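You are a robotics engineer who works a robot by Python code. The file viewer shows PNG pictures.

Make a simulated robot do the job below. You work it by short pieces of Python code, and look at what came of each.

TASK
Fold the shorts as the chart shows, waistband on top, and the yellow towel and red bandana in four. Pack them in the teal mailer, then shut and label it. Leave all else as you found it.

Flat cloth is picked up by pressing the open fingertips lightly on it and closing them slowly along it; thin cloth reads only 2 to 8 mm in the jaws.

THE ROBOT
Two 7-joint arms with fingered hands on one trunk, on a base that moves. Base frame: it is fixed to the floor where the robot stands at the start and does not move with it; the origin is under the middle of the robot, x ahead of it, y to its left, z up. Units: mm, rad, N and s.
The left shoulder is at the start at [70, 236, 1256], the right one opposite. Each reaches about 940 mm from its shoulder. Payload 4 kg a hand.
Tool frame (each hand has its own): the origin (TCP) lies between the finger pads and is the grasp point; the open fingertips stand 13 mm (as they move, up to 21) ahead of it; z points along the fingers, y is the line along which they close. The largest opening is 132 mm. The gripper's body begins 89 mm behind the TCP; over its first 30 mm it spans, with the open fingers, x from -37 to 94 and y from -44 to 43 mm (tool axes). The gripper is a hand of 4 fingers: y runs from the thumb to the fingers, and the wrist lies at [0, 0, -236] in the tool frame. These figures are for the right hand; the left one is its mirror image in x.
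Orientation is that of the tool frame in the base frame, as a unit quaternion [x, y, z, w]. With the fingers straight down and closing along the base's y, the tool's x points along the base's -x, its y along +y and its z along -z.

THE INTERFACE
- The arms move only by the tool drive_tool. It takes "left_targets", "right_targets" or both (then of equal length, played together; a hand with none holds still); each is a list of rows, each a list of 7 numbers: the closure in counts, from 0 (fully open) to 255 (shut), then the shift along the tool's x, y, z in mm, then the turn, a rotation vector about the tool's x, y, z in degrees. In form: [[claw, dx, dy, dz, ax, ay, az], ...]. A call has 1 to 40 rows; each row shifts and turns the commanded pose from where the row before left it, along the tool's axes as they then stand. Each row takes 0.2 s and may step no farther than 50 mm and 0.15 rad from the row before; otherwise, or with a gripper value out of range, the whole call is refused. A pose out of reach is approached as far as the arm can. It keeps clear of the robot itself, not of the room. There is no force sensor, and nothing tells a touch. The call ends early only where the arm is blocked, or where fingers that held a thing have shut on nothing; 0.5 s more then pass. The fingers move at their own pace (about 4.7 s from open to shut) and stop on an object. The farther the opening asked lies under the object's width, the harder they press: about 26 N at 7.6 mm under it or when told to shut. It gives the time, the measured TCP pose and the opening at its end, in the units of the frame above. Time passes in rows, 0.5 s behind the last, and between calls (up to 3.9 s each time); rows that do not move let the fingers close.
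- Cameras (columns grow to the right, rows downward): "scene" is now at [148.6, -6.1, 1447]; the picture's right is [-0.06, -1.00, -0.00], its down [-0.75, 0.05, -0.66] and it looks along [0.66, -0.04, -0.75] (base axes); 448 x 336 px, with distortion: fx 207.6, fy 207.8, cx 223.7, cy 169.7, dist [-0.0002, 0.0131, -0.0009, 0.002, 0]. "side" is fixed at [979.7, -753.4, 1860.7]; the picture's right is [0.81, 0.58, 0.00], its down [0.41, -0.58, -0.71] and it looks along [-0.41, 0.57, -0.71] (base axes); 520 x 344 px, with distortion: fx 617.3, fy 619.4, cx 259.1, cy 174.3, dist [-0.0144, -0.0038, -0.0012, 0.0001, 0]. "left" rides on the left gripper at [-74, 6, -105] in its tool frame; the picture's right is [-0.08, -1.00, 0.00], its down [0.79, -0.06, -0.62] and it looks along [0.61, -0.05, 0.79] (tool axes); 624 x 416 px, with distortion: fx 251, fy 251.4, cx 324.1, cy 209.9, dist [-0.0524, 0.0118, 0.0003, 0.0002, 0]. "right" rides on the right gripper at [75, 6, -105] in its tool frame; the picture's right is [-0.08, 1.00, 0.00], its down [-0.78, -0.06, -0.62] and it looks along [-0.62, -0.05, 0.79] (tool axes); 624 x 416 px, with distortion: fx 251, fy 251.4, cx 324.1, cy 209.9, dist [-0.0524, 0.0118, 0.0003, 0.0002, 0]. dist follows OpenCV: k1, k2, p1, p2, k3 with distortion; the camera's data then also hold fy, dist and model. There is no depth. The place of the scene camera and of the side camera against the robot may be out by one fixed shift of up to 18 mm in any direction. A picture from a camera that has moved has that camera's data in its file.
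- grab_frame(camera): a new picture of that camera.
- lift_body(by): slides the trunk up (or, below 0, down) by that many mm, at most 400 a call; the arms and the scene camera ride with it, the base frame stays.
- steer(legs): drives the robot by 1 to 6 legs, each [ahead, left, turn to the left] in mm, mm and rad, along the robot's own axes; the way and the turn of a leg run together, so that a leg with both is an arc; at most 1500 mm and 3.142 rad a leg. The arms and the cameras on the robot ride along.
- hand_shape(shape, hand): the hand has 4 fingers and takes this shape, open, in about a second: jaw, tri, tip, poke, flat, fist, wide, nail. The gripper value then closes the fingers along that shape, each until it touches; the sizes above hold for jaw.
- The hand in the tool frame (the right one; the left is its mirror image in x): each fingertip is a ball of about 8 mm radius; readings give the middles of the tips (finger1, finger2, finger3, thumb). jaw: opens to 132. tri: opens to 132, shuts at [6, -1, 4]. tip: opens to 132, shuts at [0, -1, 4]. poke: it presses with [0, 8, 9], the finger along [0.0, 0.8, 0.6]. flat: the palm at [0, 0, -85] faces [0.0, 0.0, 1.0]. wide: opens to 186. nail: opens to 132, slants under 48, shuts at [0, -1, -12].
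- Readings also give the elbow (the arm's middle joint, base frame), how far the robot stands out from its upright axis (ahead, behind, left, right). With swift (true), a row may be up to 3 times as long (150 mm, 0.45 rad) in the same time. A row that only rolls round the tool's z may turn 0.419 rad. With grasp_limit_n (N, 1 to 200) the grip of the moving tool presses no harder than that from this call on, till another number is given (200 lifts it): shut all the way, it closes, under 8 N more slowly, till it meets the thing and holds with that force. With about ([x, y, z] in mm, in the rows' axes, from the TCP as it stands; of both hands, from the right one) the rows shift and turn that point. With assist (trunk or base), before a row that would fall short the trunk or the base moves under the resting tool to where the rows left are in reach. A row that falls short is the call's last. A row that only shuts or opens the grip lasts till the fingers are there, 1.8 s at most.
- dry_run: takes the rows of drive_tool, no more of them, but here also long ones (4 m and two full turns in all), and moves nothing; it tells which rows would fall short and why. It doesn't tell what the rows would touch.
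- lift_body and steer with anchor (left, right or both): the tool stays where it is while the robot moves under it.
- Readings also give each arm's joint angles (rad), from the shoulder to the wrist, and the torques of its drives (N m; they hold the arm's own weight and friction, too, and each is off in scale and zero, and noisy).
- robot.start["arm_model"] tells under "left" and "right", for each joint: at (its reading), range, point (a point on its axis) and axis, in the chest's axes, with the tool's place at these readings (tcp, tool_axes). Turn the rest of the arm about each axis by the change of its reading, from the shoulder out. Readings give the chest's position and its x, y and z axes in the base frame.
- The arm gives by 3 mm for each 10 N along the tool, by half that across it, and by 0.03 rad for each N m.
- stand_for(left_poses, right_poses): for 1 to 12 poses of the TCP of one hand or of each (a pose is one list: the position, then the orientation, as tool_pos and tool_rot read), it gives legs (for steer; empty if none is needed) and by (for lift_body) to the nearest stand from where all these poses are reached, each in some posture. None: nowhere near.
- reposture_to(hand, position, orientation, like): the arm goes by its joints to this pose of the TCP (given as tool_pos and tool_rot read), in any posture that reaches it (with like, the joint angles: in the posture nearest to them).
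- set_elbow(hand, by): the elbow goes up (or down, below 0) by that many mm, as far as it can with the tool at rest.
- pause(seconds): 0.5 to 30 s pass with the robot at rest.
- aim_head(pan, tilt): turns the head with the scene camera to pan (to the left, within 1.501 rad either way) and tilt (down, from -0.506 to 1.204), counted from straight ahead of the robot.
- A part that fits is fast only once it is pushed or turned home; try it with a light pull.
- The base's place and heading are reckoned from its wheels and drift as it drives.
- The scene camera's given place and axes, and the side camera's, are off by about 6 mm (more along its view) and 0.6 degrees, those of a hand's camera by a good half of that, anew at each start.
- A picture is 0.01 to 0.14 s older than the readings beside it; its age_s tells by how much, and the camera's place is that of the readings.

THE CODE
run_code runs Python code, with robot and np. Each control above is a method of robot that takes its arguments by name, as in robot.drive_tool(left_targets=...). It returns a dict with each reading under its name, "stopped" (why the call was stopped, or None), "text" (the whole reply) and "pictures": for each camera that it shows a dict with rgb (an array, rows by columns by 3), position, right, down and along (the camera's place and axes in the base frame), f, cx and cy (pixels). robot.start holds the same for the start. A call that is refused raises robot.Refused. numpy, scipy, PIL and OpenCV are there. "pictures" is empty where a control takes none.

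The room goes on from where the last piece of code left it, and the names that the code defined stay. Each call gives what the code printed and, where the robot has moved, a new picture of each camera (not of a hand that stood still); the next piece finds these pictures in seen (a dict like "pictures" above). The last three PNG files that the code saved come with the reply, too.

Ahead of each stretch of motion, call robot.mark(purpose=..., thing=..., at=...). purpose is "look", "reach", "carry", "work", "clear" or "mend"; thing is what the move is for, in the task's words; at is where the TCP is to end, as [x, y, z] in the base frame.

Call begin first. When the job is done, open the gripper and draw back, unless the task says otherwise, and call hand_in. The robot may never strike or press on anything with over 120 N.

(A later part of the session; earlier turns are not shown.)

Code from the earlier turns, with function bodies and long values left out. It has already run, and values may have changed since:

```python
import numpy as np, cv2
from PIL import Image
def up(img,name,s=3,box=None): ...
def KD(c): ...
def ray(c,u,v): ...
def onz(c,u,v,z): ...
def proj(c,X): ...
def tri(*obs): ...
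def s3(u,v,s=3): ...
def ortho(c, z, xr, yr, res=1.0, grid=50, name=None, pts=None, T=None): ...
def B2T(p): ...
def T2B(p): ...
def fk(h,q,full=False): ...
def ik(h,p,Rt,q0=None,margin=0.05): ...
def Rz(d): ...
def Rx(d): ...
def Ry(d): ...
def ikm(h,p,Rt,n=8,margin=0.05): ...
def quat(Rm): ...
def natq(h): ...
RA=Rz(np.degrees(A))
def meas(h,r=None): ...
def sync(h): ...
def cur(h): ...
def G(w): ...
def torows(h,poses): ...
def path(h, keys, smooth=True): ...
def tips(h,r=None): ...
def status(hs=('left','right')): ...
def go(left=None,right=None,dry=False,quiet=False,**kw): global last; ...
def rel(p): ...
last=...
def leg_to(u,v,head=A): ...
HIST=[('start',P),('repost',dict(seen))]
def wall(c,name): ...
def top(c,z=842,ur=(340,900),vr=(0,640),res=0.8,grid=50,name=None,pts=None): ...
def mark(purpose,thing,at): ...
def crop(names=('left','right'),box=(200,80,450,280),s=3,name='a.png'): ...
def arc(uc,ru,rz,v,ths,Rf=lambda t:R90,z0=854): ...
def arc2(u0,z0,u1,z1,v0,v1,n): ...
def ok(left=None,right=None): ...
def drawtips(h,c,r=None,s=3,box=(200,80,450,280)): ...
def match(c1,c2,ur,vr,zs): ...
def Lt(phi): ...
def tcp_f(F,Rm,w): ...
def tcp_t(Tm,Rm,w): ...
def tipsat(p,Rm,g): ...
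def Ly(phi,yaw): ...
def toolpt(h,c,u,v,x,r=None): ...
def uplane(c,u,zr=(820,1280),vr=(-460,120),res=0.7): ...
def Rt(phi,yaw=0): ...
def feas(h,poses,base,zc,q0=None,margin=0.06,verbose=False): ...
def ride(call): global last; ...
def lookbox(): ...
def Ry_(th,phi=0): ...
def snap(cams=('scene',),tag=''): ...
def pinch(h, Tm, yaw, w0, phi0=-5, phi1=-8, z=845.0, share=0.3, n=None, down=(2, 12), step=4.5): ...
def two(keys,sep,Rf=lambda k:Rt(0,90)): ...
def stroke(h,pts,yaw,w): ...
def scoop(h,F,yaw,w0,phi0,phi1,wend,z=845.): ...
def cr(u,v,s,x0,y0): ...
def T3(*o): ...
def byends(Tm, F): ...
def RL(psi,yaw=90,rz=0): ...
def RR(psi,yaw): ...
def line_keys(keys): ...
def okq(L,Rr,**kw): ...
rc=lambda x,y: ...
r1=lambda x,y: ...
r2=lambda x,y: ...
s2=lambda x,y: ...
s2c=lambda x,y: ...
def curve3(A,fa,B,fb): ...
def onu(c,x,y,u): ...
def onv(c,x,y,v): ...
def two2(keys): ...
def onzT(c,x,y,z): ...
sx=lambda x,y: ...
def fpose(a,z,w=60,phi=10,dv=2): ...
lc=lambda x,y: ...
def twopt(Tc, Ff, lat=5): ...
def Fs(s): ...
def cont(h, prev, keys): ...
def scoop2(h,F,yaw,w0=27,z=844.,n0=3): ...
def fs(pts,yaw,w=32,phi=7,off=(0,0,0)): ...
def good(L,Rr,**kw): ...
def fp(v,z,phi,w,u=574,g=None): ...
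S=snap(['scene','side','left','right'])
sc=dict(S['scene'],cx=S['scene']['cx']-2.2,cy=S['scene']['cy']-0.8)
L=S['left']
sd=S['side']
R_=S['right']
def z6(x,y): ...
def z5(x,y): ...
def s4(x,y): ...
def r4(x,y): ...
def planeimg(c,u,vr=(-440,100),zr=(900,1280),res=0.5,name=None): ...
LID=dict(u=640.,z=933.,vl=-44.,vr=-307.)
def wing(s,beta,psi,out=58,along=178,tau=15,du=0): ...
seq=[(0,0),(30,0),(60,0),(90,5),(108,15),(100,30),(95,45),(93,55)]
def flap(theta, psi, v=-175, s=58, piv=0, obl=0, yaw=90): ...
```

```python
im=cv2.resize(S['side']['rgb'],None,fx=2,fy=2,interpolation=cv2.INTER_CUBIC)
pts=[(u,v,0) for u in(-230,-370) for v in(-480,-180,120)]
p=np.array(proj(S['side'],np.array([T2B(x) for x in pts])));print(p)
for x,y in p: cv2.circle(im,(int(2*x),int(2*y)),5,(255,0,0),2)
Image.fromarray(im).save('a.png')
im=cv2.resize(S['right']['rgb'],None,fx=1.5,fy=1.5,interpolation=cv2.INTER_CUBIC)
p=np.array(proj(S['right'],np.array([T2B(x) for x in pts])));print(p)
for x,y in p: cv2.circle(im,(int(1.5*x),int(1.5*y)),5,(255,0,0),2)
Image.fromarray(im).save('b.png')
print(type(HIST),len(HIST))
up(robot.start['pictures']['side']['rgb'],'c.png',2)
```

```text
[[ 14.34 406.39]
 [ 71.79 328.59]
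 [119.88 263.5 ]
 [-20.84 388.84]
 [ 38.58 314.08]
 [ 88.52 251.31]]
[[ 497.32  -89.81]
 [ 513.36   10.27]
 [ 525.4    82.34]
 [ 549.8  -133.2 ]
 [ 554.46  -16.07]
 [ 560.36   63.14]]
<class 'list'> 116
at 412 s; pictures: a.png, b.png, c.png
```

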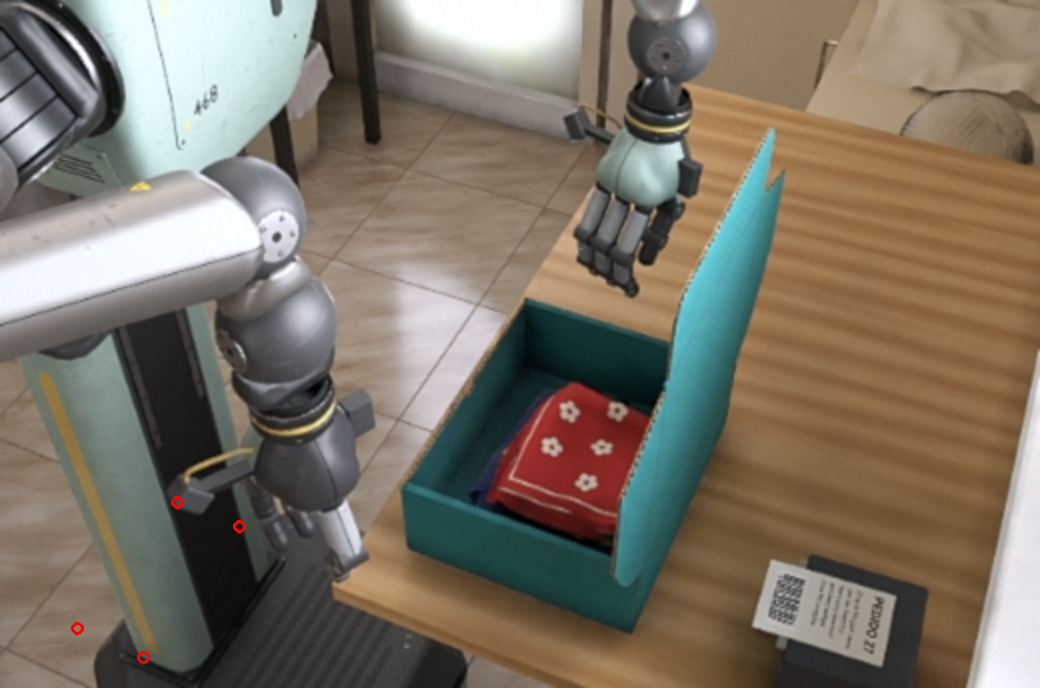

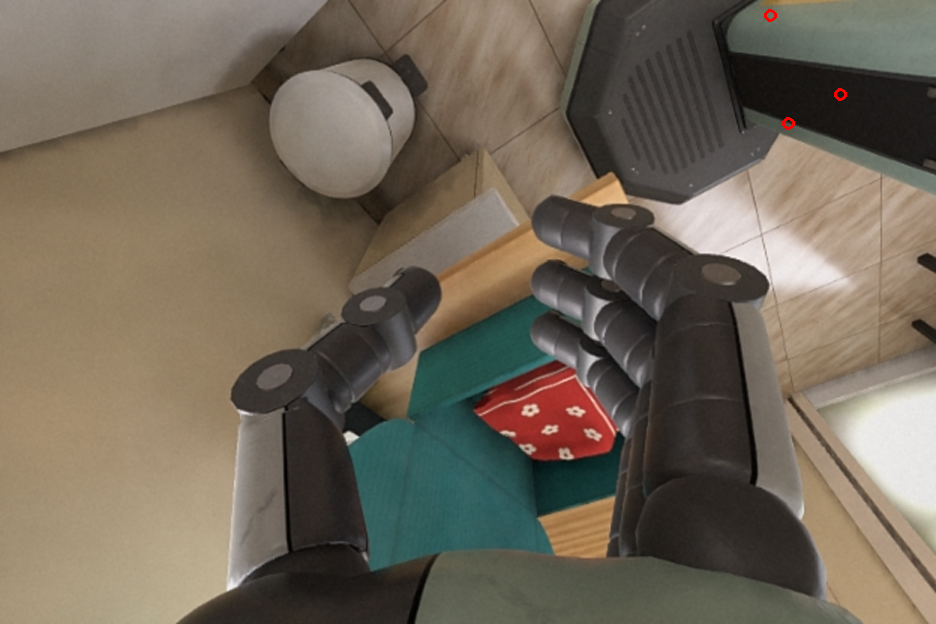

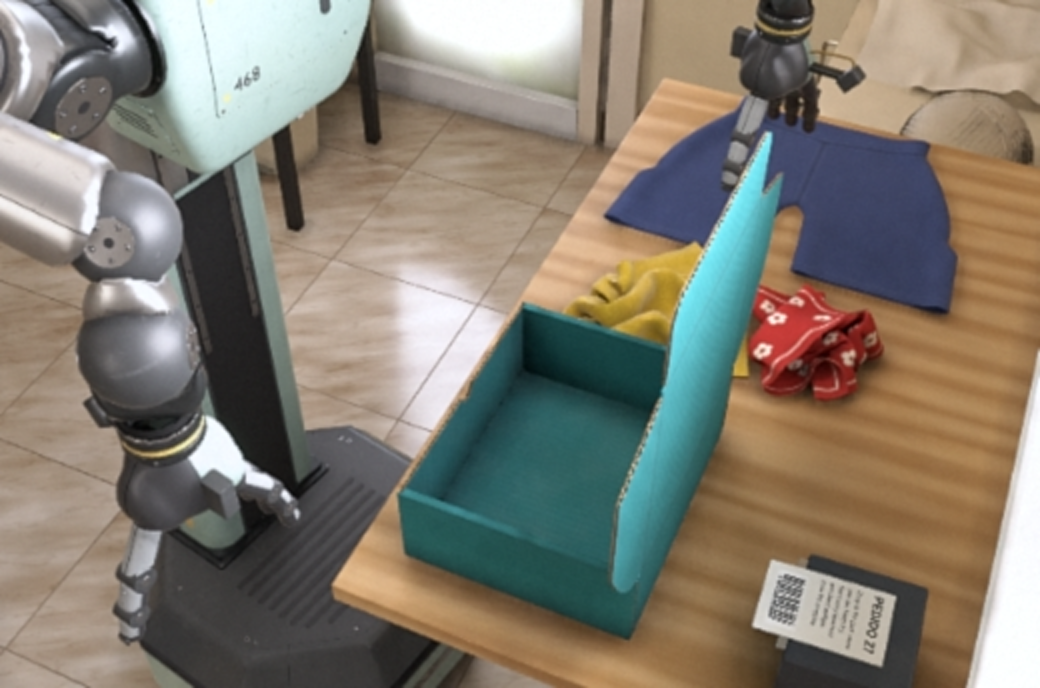

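```python
mark('reach','mailer side wings',(640,-365,1111))
ride(lambda: robot.steer(legs=[leg_to(-75,-178)]))
ride(lambda: robot.lift_body(by=55))
status()
pl,Rl=wing(1,0,0,out=73,along=238,du=-4);pr,Rr_=wing(-1,0,0,out=73,along=238,du=-4)
PL=path('left',[(6,(540,15,1185),Rx(-10)@Rt(0,115),G(46)),(5,pl,Rl,G(46))])
PR=path('right',[(6,(500,-410,1185),Rx(10)@Rt(0,78),G(46)),(5,pr,Rr_,G(46))])
if good(PL,PR): go(left=PL,right=PR)
S=snap(['scene','side','left','right'])
up(S['scene']['rgb'],'a.png',4,(100,70,340,260))
```

```text
base [ -77.54 -176.47    0.  ] 0.211 chest 1344.9
base [ -77.34 -176.51    0.  ] 0.211 chest 1400.6
t 415.0 stopped None base [-39.6, -188.6, 0.211] chest z 1400.6
left p [ 390.85  -55.32 1114.6 ] err [0. 0. 0.] rot err deg [0. 0. 0.] w 34.0 g 189.0
   tips [[-23.5, 25.6, 4.2], [0.3, 25.2, 5.4], [23.0, 25.5, 4.9], [0.0, -27.0, 3.8]] q [1.965, 0.593, -2.0, 1.995, -1.133, 0.281, 1.044] elbow [ 275.17  231.51 1504.9 ]
right p [ 289.04 -479.46 1129.4 ] err [0. 0. 0.] rot err deg [0. 0. 0.] w 31.0 g 193.0
   tips [[23.0, 25.1, 5.7], [0.1, 24.0, 5.3], [-22.6, 23.7, 4.6], [0.3, -25.8, 3.8]] q [2.218, 1.154, -2.154, 2.416, -1.4, 0.176, 0.15] elbow [ 136.33 -716.95 1486.  ]
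[(37.0, 7.6), (44.0, 3.4)] ['every row is in reach'] True
t 417.8 stopped None base [-39.5, -188.6, 0.211] chest z 1399.8
left p [ 635.85   29.87 1172.6 ] err [-0.15  0.87  1.6 ] rot err deg [-0.27  0.03  0.06] w 44.8 g 166.0
   tips [[-22.5, 31.2, 5.4], [0.0, 32.0, 4.8], [22.9, 31.0, 4.8], [0.1, -32.3, 3.3]] q [1.915, 0.246, -2.335, 0.789, -1.103, 0.929, -0.915] elbow [ 319.18  124.34 1495.2 ]
right p [ 635.65 -379.34 1173.9 ] err [-0.35  0.66  2.9 ] rot err deg [-0.16 -0.21 -0.13] w 44.5 g 166.0
   tips [[23.3, 31.2, 4.9], [-0.1, 30.3, 4.8], [-23.0, 31.5, 4.6], [-0.9, -32.6, 4.2]] q [1.927, 0.276, -2.314, 0.831, -1.107, 0.892, -0.901] elbow [ 320.28 -481.49 1498.8 ]
at 418 s; pictures: scene, right, left, side, a.png
```

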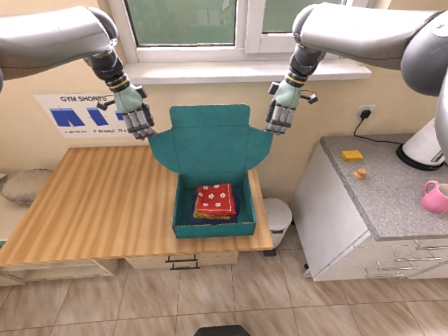

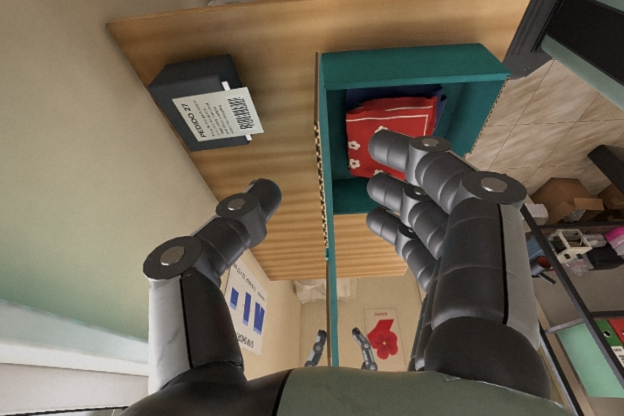

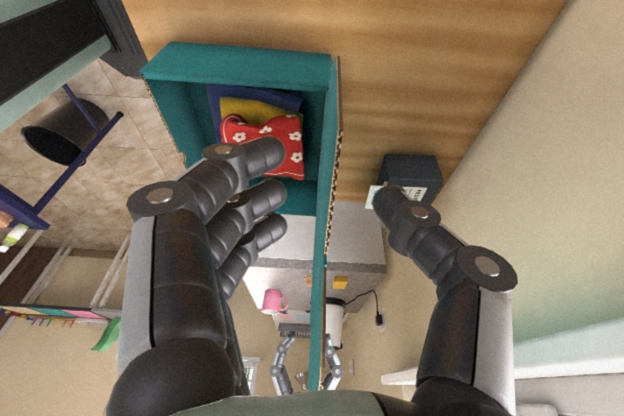

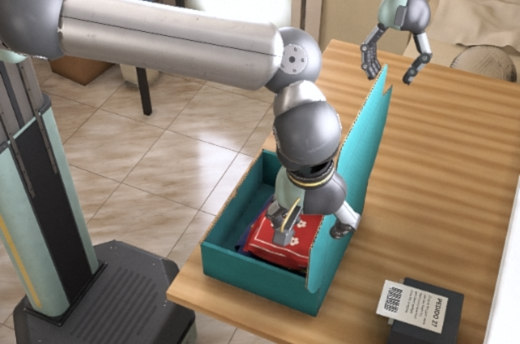

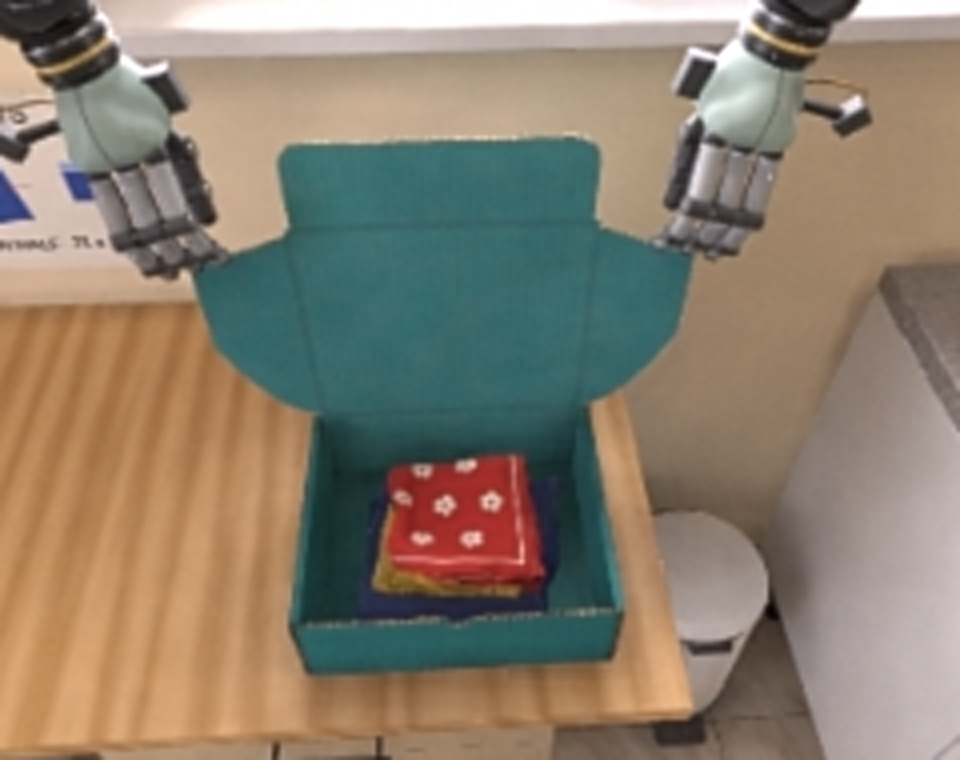

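```python
SL=S
sc=dict(S['scene'],cx=S['scene']['cx']-2.2,cy=S['scene']['cy']-0.8);L=S['left'];sd=S['side'];R_=S['right']
up(L['rgb'],'a.png',4,(130,30,390,290))
up(R_['rgb'],'b.png',4,(130,30,390,290))
planeimg(sc,640,name='c.png');
print(B2T(L['position']),B2T(R_['position']))
```

```text
[ 630.48  130.29 1254.7 ] [ 628.56 -477.77 1256.3 ]
at 418 s; pictures: a.png, b.png, c.png
```

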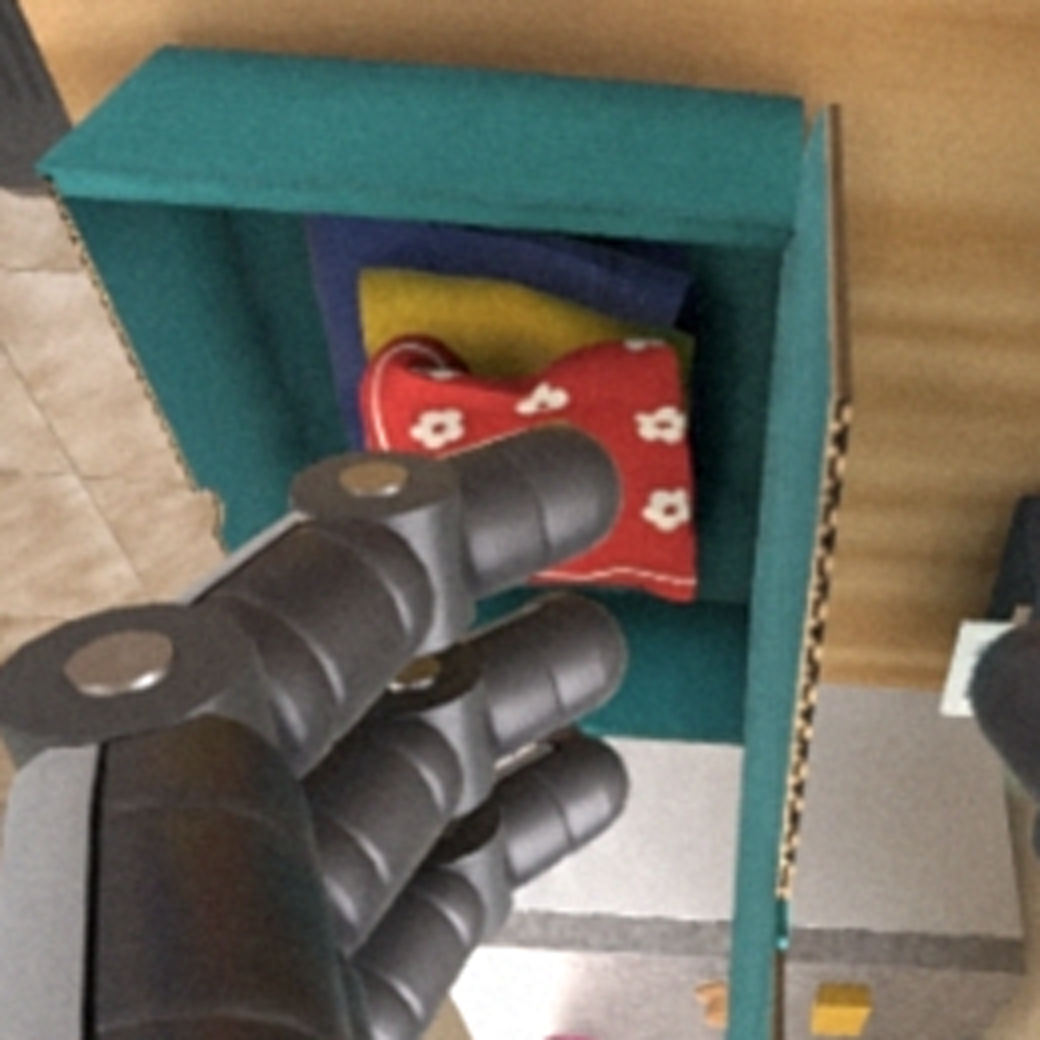

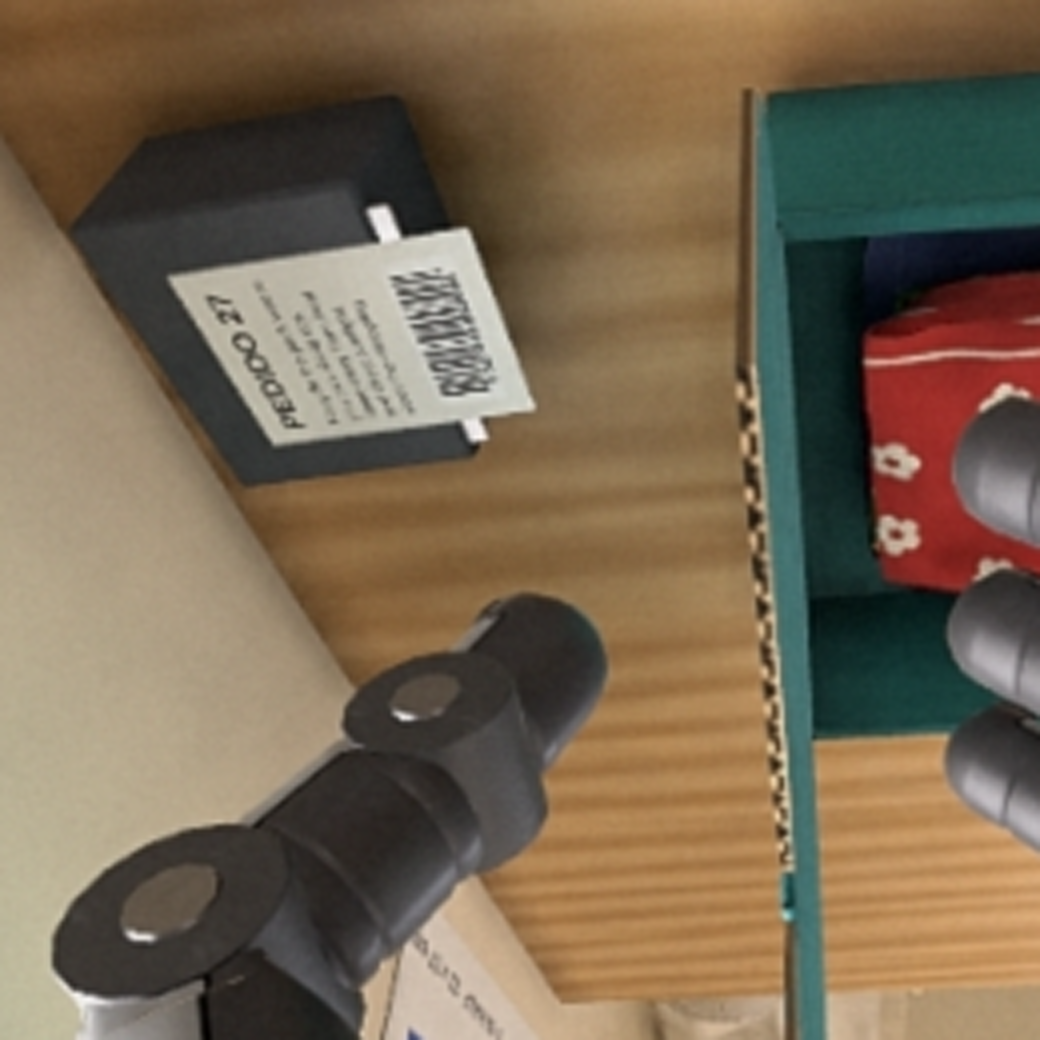

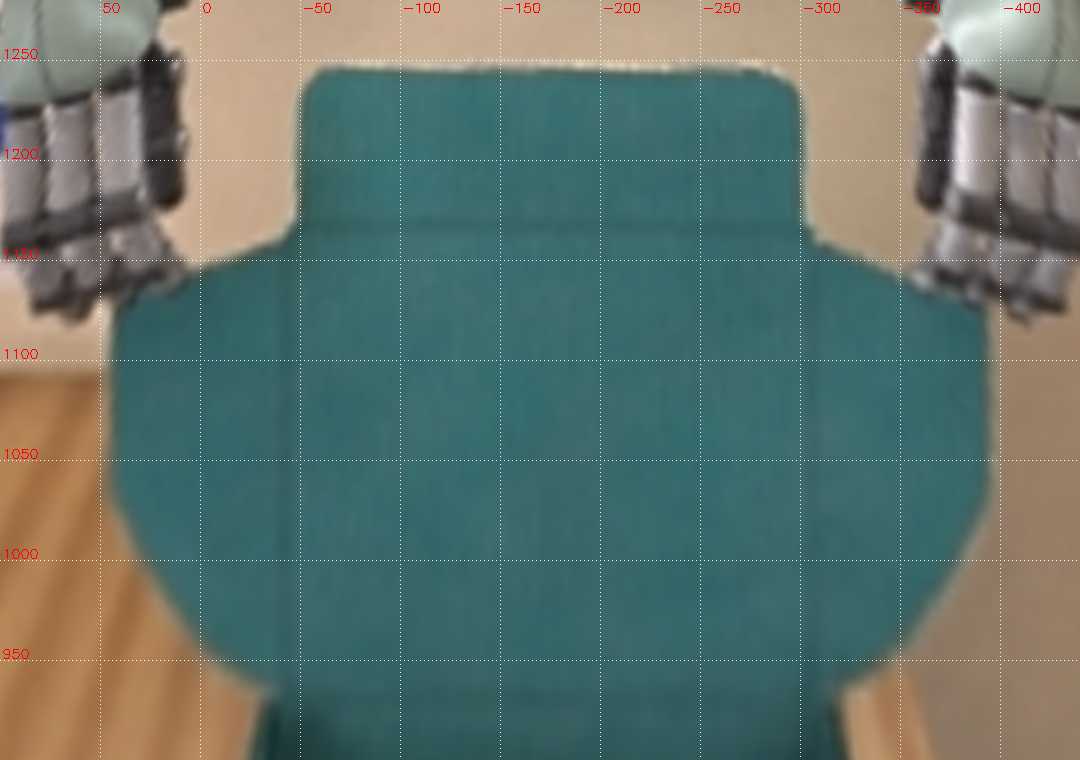

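```python
def h4(x,y): return (130+(x+.5)/4-.5,30+(y+.5)/4-.5)
print('L wing outer top',onzT(L,*h4(841,402),1128),onv(L,*h4(841,402),44),'outer low',onzT(L,*h4(834,106),1036),'root',onzT(L,*h4(785,897),1160),'hinge',onzT(L,*h4(790,235),933))
print('R wing outer top',onzT(R_,*h4(745,368),1128),onv(R_,*h4(745,368),-394),'outer low',onzT(R_,*h4(748,91),1036),'root',onzT(R_,*h4(787,872),1160),'hinge',onzT(R_,*h4(780,230),933))
print('L box corners',onzT(L,*h4(38,168),933),onzT(L,*h4(165,45),839),onzT(L,*h4(803,100),839),'R',onzT(R_,*h4(767,93),839))
# label
lab_r=dict(fr=(470,227),fl=(537,410),bl=(275,445),br=(168,276))
lab_s=dict(fr=(386,1052),fl=(423,920),bl=(673,990),br=(645,1133))
for k in lab_r: print(k,T3((R_,*h4(*lab_r[k])),(sd,*s4(*lab_s[k]))))
print('fl L/R',T3((R_,*h4(537,410)),(L,*h4(961,621))),'fr L/R',T3((R_,*h4(470,227)),(L,*h4(941,714))))
a=top(L,905,(420,650),(-320,-30),0.5,50);b=top(sc,905,(420,650),(-320,-30),0.5,50)
Image.fromarray(np.hstack([a,b])).save('a.png')
```

```text
L wing outer top [ 641.2   40.3 1128. ] [ 640.8   44.  1133.3] outer low [ 639.8   45.4 1036. ] root [ 640.3  -57.3 1160. ] hinge [634.  -35.4 933. ]
R wing outer top [ 637.9 -393.3 1128. ] [ 637.8 -394.  1129.1] outer low [ 637.5 -396.3 1036. ] root [ 638.9 -300.4 1160. ] hinge [ 635.5 -315.4  933. ]
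L box corners [391.7 -30.5 933. ] [395.  -27.4 839. ] [636.1 -30.  839. ] R [ 638.4 -322.2  839. ]
fr (array([ 750.02, -304.46,  900.54]), [5.9, 5.9])
fl (array([ 747.03, -220.81,  892.32]), [4.2, 4.2])
bl (array([ 863.17, -219.4 ,  900.55]), [5.0, 5.0])
br (array([ 866.13, -300.2 ,  903.9 ]), [5.1, 5.1])
fl L/R (array([ 737.12, -238.9 ,  910.34]), [2.7, 2.7]) fr L/R (array([ 741.05, -315.59,  910.99]), [2.1, 2.1])
at 418 s; pictures: a.png
```

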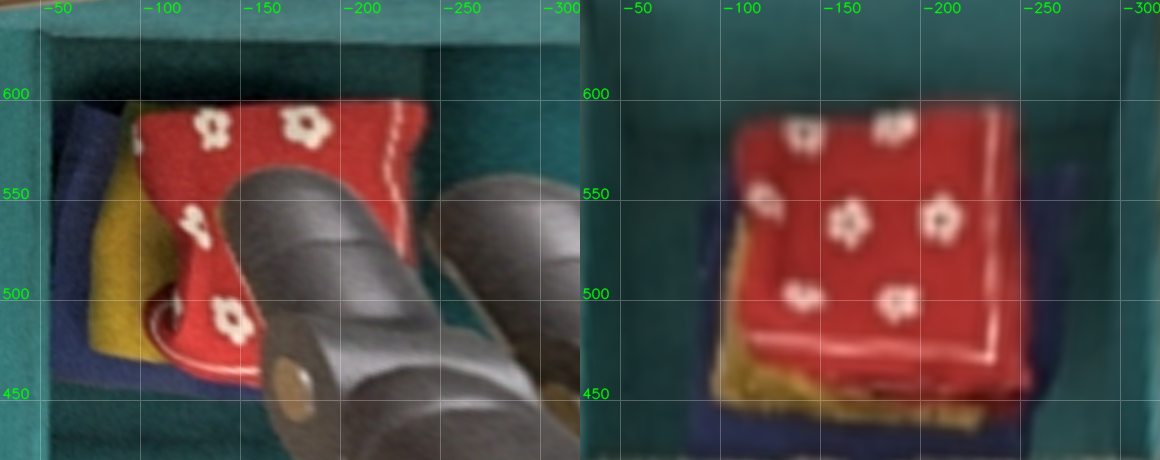

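```python
LID=dict(ul=640.,ur=637.5,z=933.,vl=-42.,vr=-307.)
def wing(s,beta,psi,out=58,along=177,tau=15,du=0):
    Ml=Ry(-psi);Mw=Rz(s*beta);vh=LID['vl'] if s>0 else LID['vr'];u=LID['ul'] if s>0 else LID['ur']
    p=np.array([u,vh,LID['z']])+Ml@(Mw@np.array([du,s*out,along]))
    return p,Ml@Mw@Rx(-s*tau)@Rt(0,90)
mark('reach','mailer side wings',wing(-1,0,0)[0])
PP={}
for h,s in(('left',1),('right',-1)):
    PP[h]=path(h,[(2,*wing(s,0,0,out=65,along=205),G(34)),(3,*wing(s,0,0),G(18)),(1,None,None,255)])
if good(PP['left'],PP['right']): go(left=PP['left'],right=PP['right'],grasp_limit_n=10)
S=snap(['scene','side','left','right'])
up(S['scene']['rgb'],'a.png',4,(100,70,340,260))
```

```text
[(18.8, 0.0), (18.9, 0.0)] ['every row is in reach'] True
t 422.0 stopped None base [-39.6, -188.6, 0.211] chest z 1399.9
left p [ 638.43   16.77 1110.8 ] err [-1.57  0.77  0.8 ] rot err deg [-0.26  0.21  0.13] w 1.1 g 255.0
   tips [[-24.0, 6.2, 5.1], [-0.3, 6.5, 5.0], [22.4, 7.0, 4.6], [0.3, -9.2, 3.0]] q [1.806, 0.244, -2.286, 0.784, -1.033, 0.834, -0.873] elbow [ 328.09  122.48 1460.  ]
right p [ 636.93 -364.39 1111.7 ] err [-0.57  0.61  1.7 ] rot err deg [-0.21  0.01  0.07] w 0.0 g 255.0
   tips [[22.6, 6.6, 5.1], [-0.2, 7.1, 4.9], [-22.8, 5.9, 4.9], [-0.1, -9.0, 2.2]] q [1.819, 0.274, -2.267, 0.834, -1.038, 0.796, -0.857] elbow [ 328.71 -480.29 1463.8 ]
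at 422 s; pictures: scene, right, left, side, a.png
```

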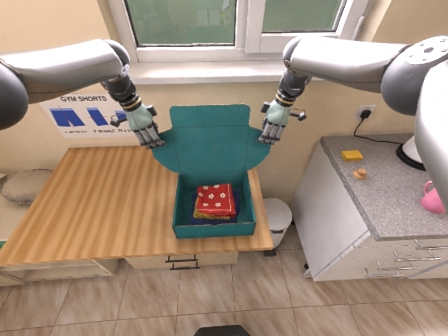

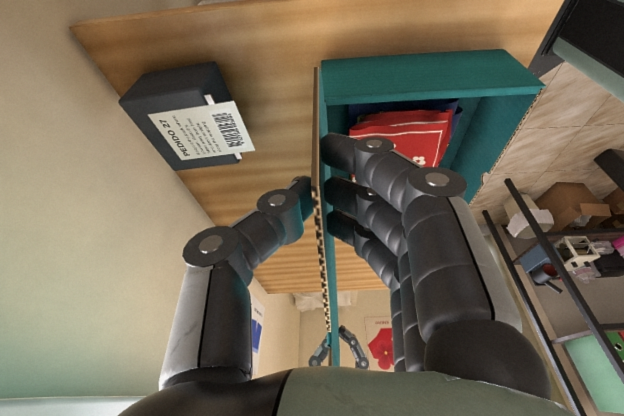

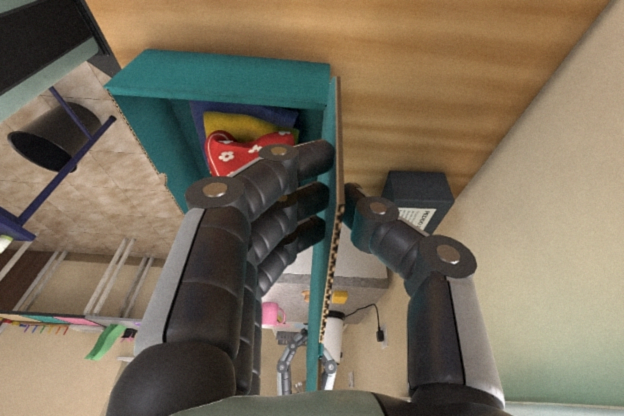

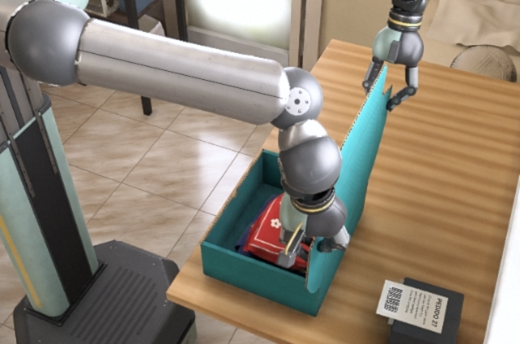

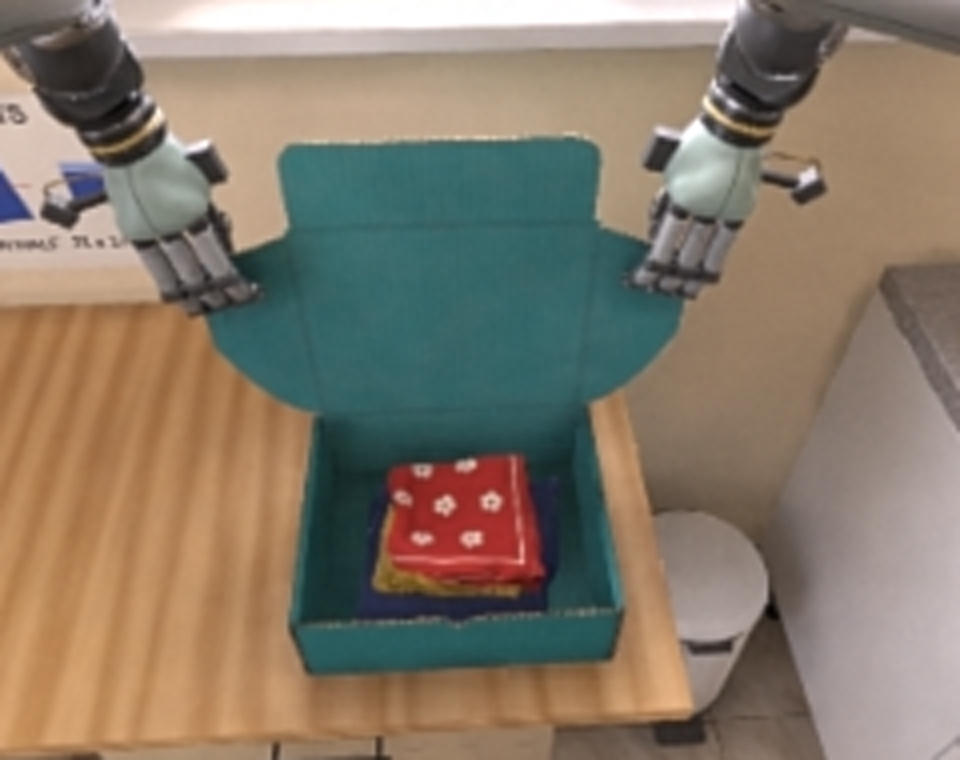

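```python
mark('work','mailer side wings',wing(-1,108,6)[0])
bs=[3,9,16,24,32,40,48,56,64,72,80,88,95,101,105,108]
ps=[0]*11+[1,2,3,4,6]
PP={h:[(*wing(s,b,p),255) for b,p in zip(bs,ps)] for h,s in(('left',1),('right',-1))}
if good(PP['left'],PP['right']): go(left=PP['left'],right=PP['right'])
S=snap(['scene','side','left','right'])
up(S['scene']['rgb'],'a.png',4,(100,70,340,260))
print(last['left_joint torques'],last['right_joint torques'])
```

```text
[(9.0, 8.1), (9.0, 8.1)] ['every row is in reach'] True
t 425.7 stopped None base [-39.6, -188.6, 0.211] chest z 1399.5
left p [ 564.38  -59.4  1105.1 ] err [-2.26  0.52  1.84] rot err deg [ 0.1  -0.01  0.24] w 0.4 g 255.0
   tips [[-24.3, 6.2, 5.6], [-0.2, 6.0, 5.4], [22.9, 6.2, 5.2], [0.3, -9.2, 3.0]] q [1.785, 0.363, -1.88, 1.569, -1.286, -0.162, 1.517] elbow [ 319.85  156.89 1461.7 ]
right p [ 561.63 -288.68 1105.9 ] err [-2.51  0.4   2.64] rot err deg [ 0.39 -0.3  -0.12] w 0.0 g 255.0
   tips [[22.6, 6.6, 5.1], [0.6, 7.0, 4.7], [-22.8, 5.9, 4.9], [-0.1, -9.0, 2.2]] q [1.801, 0.377, -1.897, 1.602, -1.272, -0.162, 1.546] elbow [ 321.77 -509.59 1465.9 ]
[30.76, -1.86, 11.74, -0.11, 0.45, -0.11, -0.06] [21.87, -1.84, 10.41, -2.12, 0.98, -0.28, -0.12]
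at 426 s; pictures: scene, right, left, side, a.png
```

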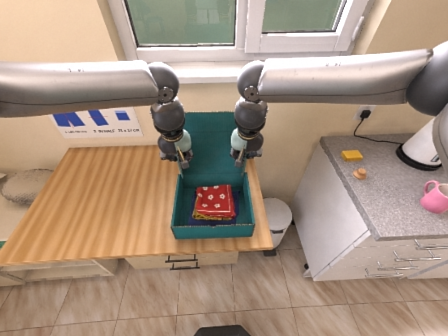

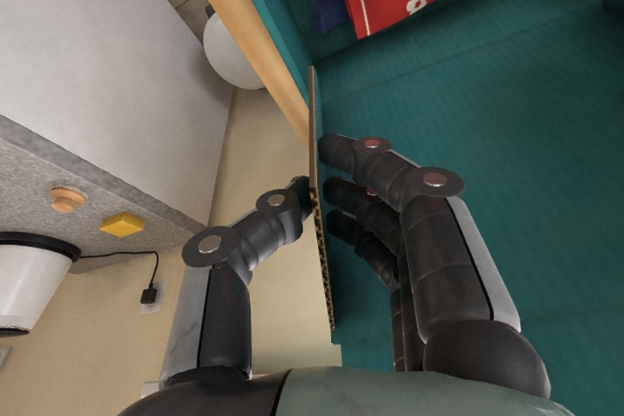

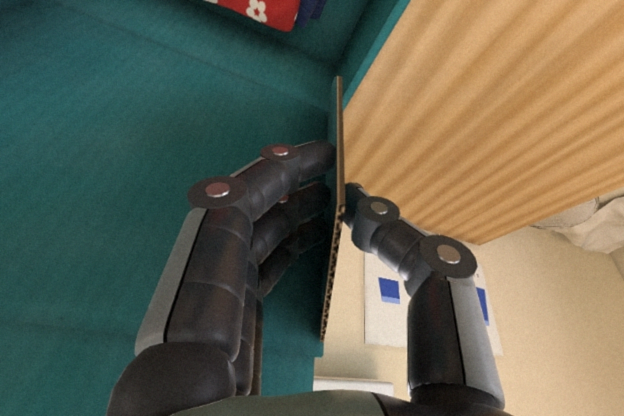

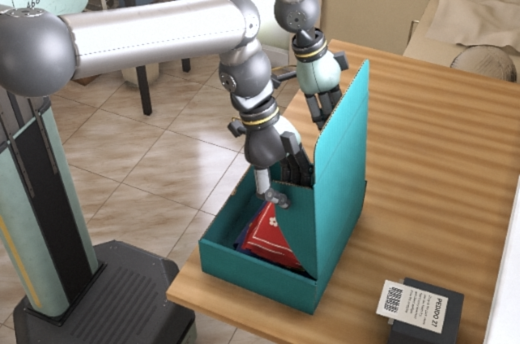

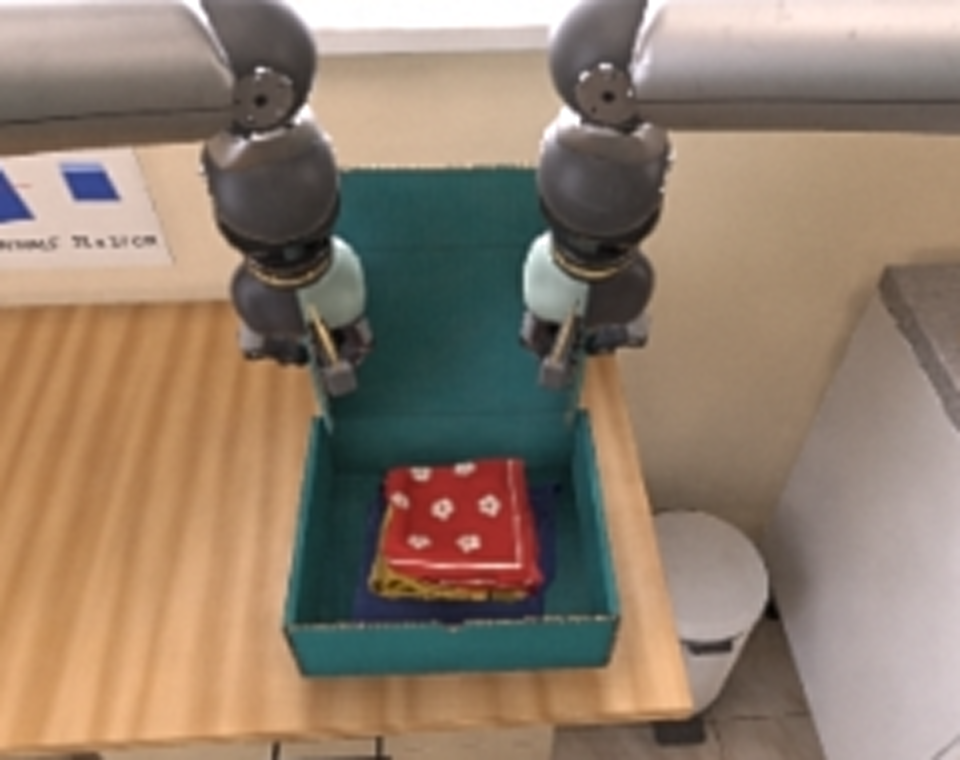

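```python
mark('work','mailer lid',wing(-1,97,50)[0])
ps=[9,13,18,23,28,33,38,43,47,50];bs=[108,107,106,104,102,101,100,99,98,97]
PP={h:[(*wing(s,b,p),255) for b,p in zip(bs,ps)] for h,s in(('left',1),('right',-1))}
if good(PP['left'],PP['right']): go(left=PP['left'],right=PP['right'])
S=snap(['scene','side','left','right'])
up(S['scene']['rgb'],'a.png',4,(100,70,340,260))
up(S['side']['rgb'],'b.png',4,(160,100,400,330))
print(last['left_joint torques'],last['right_joint torques'])
```

```text
[(16.8, 5.4), (16.8, 5.4)] ['right hand would fall short: row 9, 10 (row 9: joint 3, 5 at its end (1 is at the shoulder); short by 6.0 mm and 0.035 rad; another posture of the arm reaches the last pose; with assist the robot looks for a place from which the r'] False
[30.76, -1.86, 11.74, -0.11, 0.45, -0.11, -0.06] [21.87, -1.84, 10.41, -2.12, 0.98, -0.28, -0.12]
at 426 s; pictures: scene, side, a.png, b.png
```

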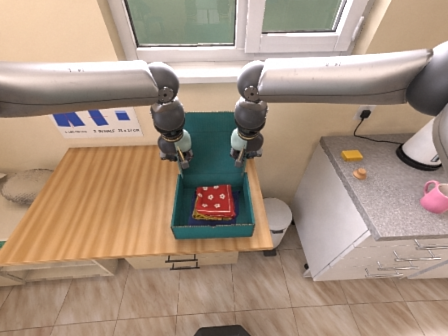

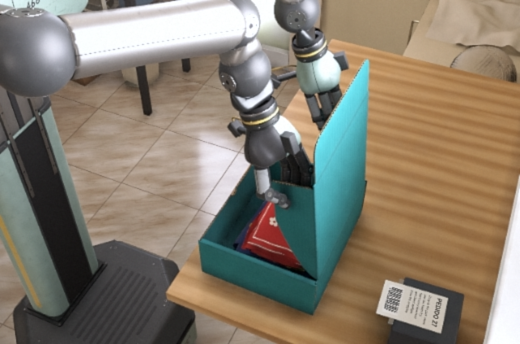

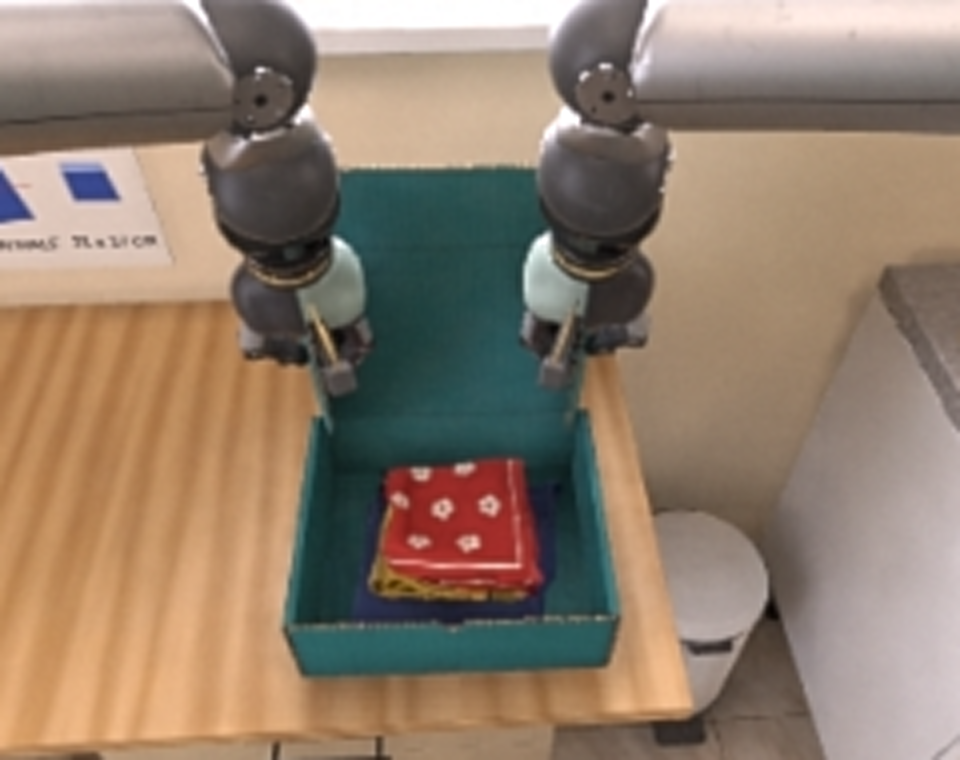

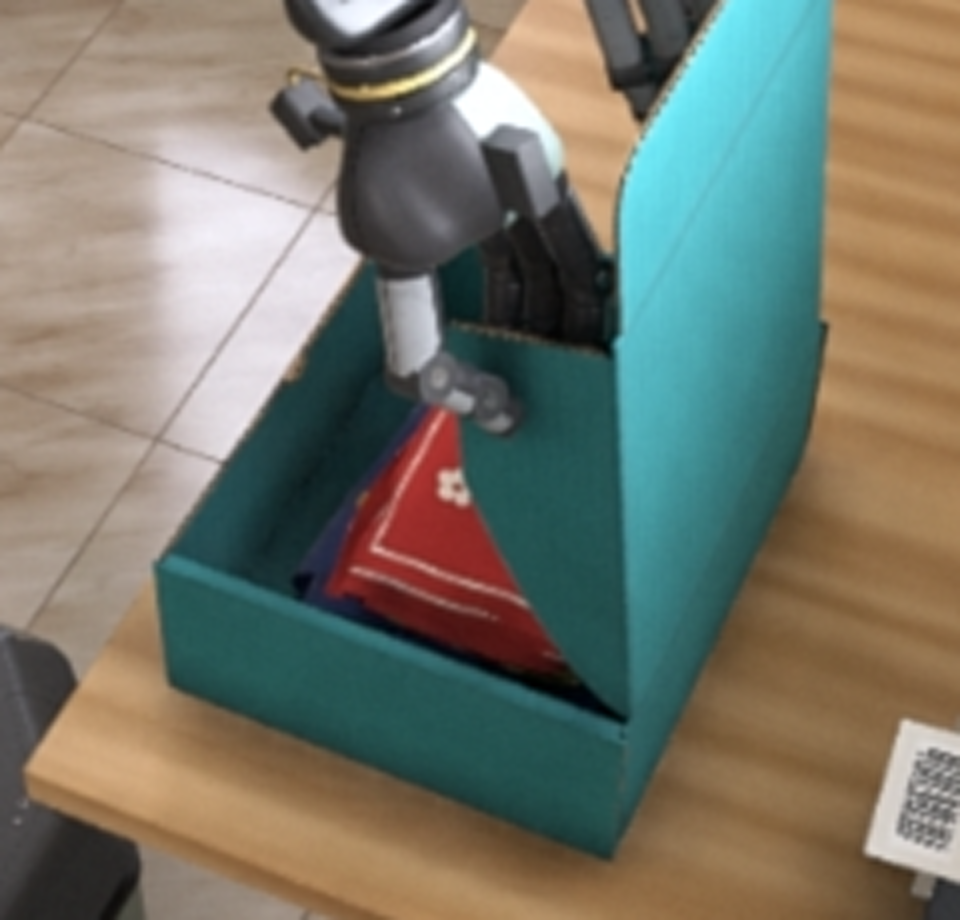

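```python
for bend,tend,pend in [(93,15,50),(93,11,50),(95,9,50),(92,9,54)]:
    ps=np.interp(range(10),[0,1,8,9],[9,13,pend-3,pend]);bs=np.interp(range(10),[0,2,9],[108,105,bend]);ts=np.interp(range(10),[0,5,9],[15,15,tend])
    PP={h:[(*wing(s,b,p,tau=t),255) for b,p,t in zip(bs,ps,ts)] for h,s in(('left',1),('right',-1))}
    print(bend,tend,pend);good(PP['left'],PP['right'])
```

```text
93 15 50
[(16.2, 5.2), (16.2, 5.2)] ['every row is in reach'] True
93 11 50
[(16.2, 5.2), (16.2, 5.2)] ['every row is in reach'] True
95 9 50
[(16.2, 5.1), (16.2, 5.1)] ['every row is in reach'] True
92 9 54
[(18.1, 5.7), (18.1, 5.7)] ['every row is in reach'] True
at 426 s; pictures: scene, side
```

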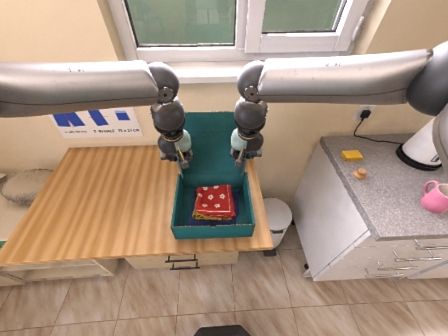

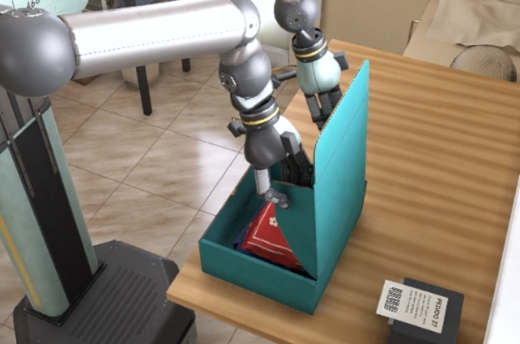

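```python
ps=np.interp(range(10),[0,1,8,9],[9,13,47,50]);bs=np.interp(range(10),[0,2,9],[108,105,93])
PP={h:[(*wing(s,b,p),255) for b,p in zip(bs,ps)] for h,s in(('left',1),('right',-1))}
mark('work','mailer lid',PP['right'][-1][0])
if good(PP['left'],PP['right']): go(left=PP['left'],right=PP['right'])
S=snap(['scene','side','left','right'])
up(S['scene']['rgb'],'a.png',4,(100,70,340,260))
up(S['side']['rgb'],'b.png',4,(160,100,400,330))
print(last['left_joint torques'],last['right_joint torques'])
```

```text
[(16.2, 5.2), (16.2, 5.2)] ['every row is in reach'] True
t 429.4 stopped None base [-39.6, -188.6, 0.211] chest z 1399.5
left p [ 464.82  -44.52 1003.3 ] err [-2.36  0.52  0.9 ] rot err deg [-0.1   0.01 -0.13] w 0.7 g 255.0
   tips [[-24.3, 6.2, 5.6], [-0.2, 6.0, 5.4], [22.6, 6.9, 5.1], [0.3, -9.2, 3.0]] q [1.386, 0.391, -2.18, 2.028, -1.278, -1.576, 1.883] elbow [ 311.53  169.87 1321.1 ]
right p [ 462.64 -302.83 1004.4 ] err [-2.04  1.13  2.  ] rot err deg [-0.1  -0.15  0.1 ] w 0.0 g 255.0
   tips [[22.6, 6.6, 5.1], [0.6, 7.0, 4.7], [-23.3, 7.4, 4.9], [-0.1, -9.0, 2.2]] q [1.316, 0.438, -2.089, 2.033, -1.325, -1.618, 1.841] elbow [ 305.65 -531.97 1302.8 ]
[24.73, -1.74, 8.25, 3.61, -0.15, -0.67, 0.01] [17.06, -1.13, 6.9, 2.05, 0.0, -0.7, 0.03]
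at 429 s; pictures: scene, right, left, side, a.png, b.png
```

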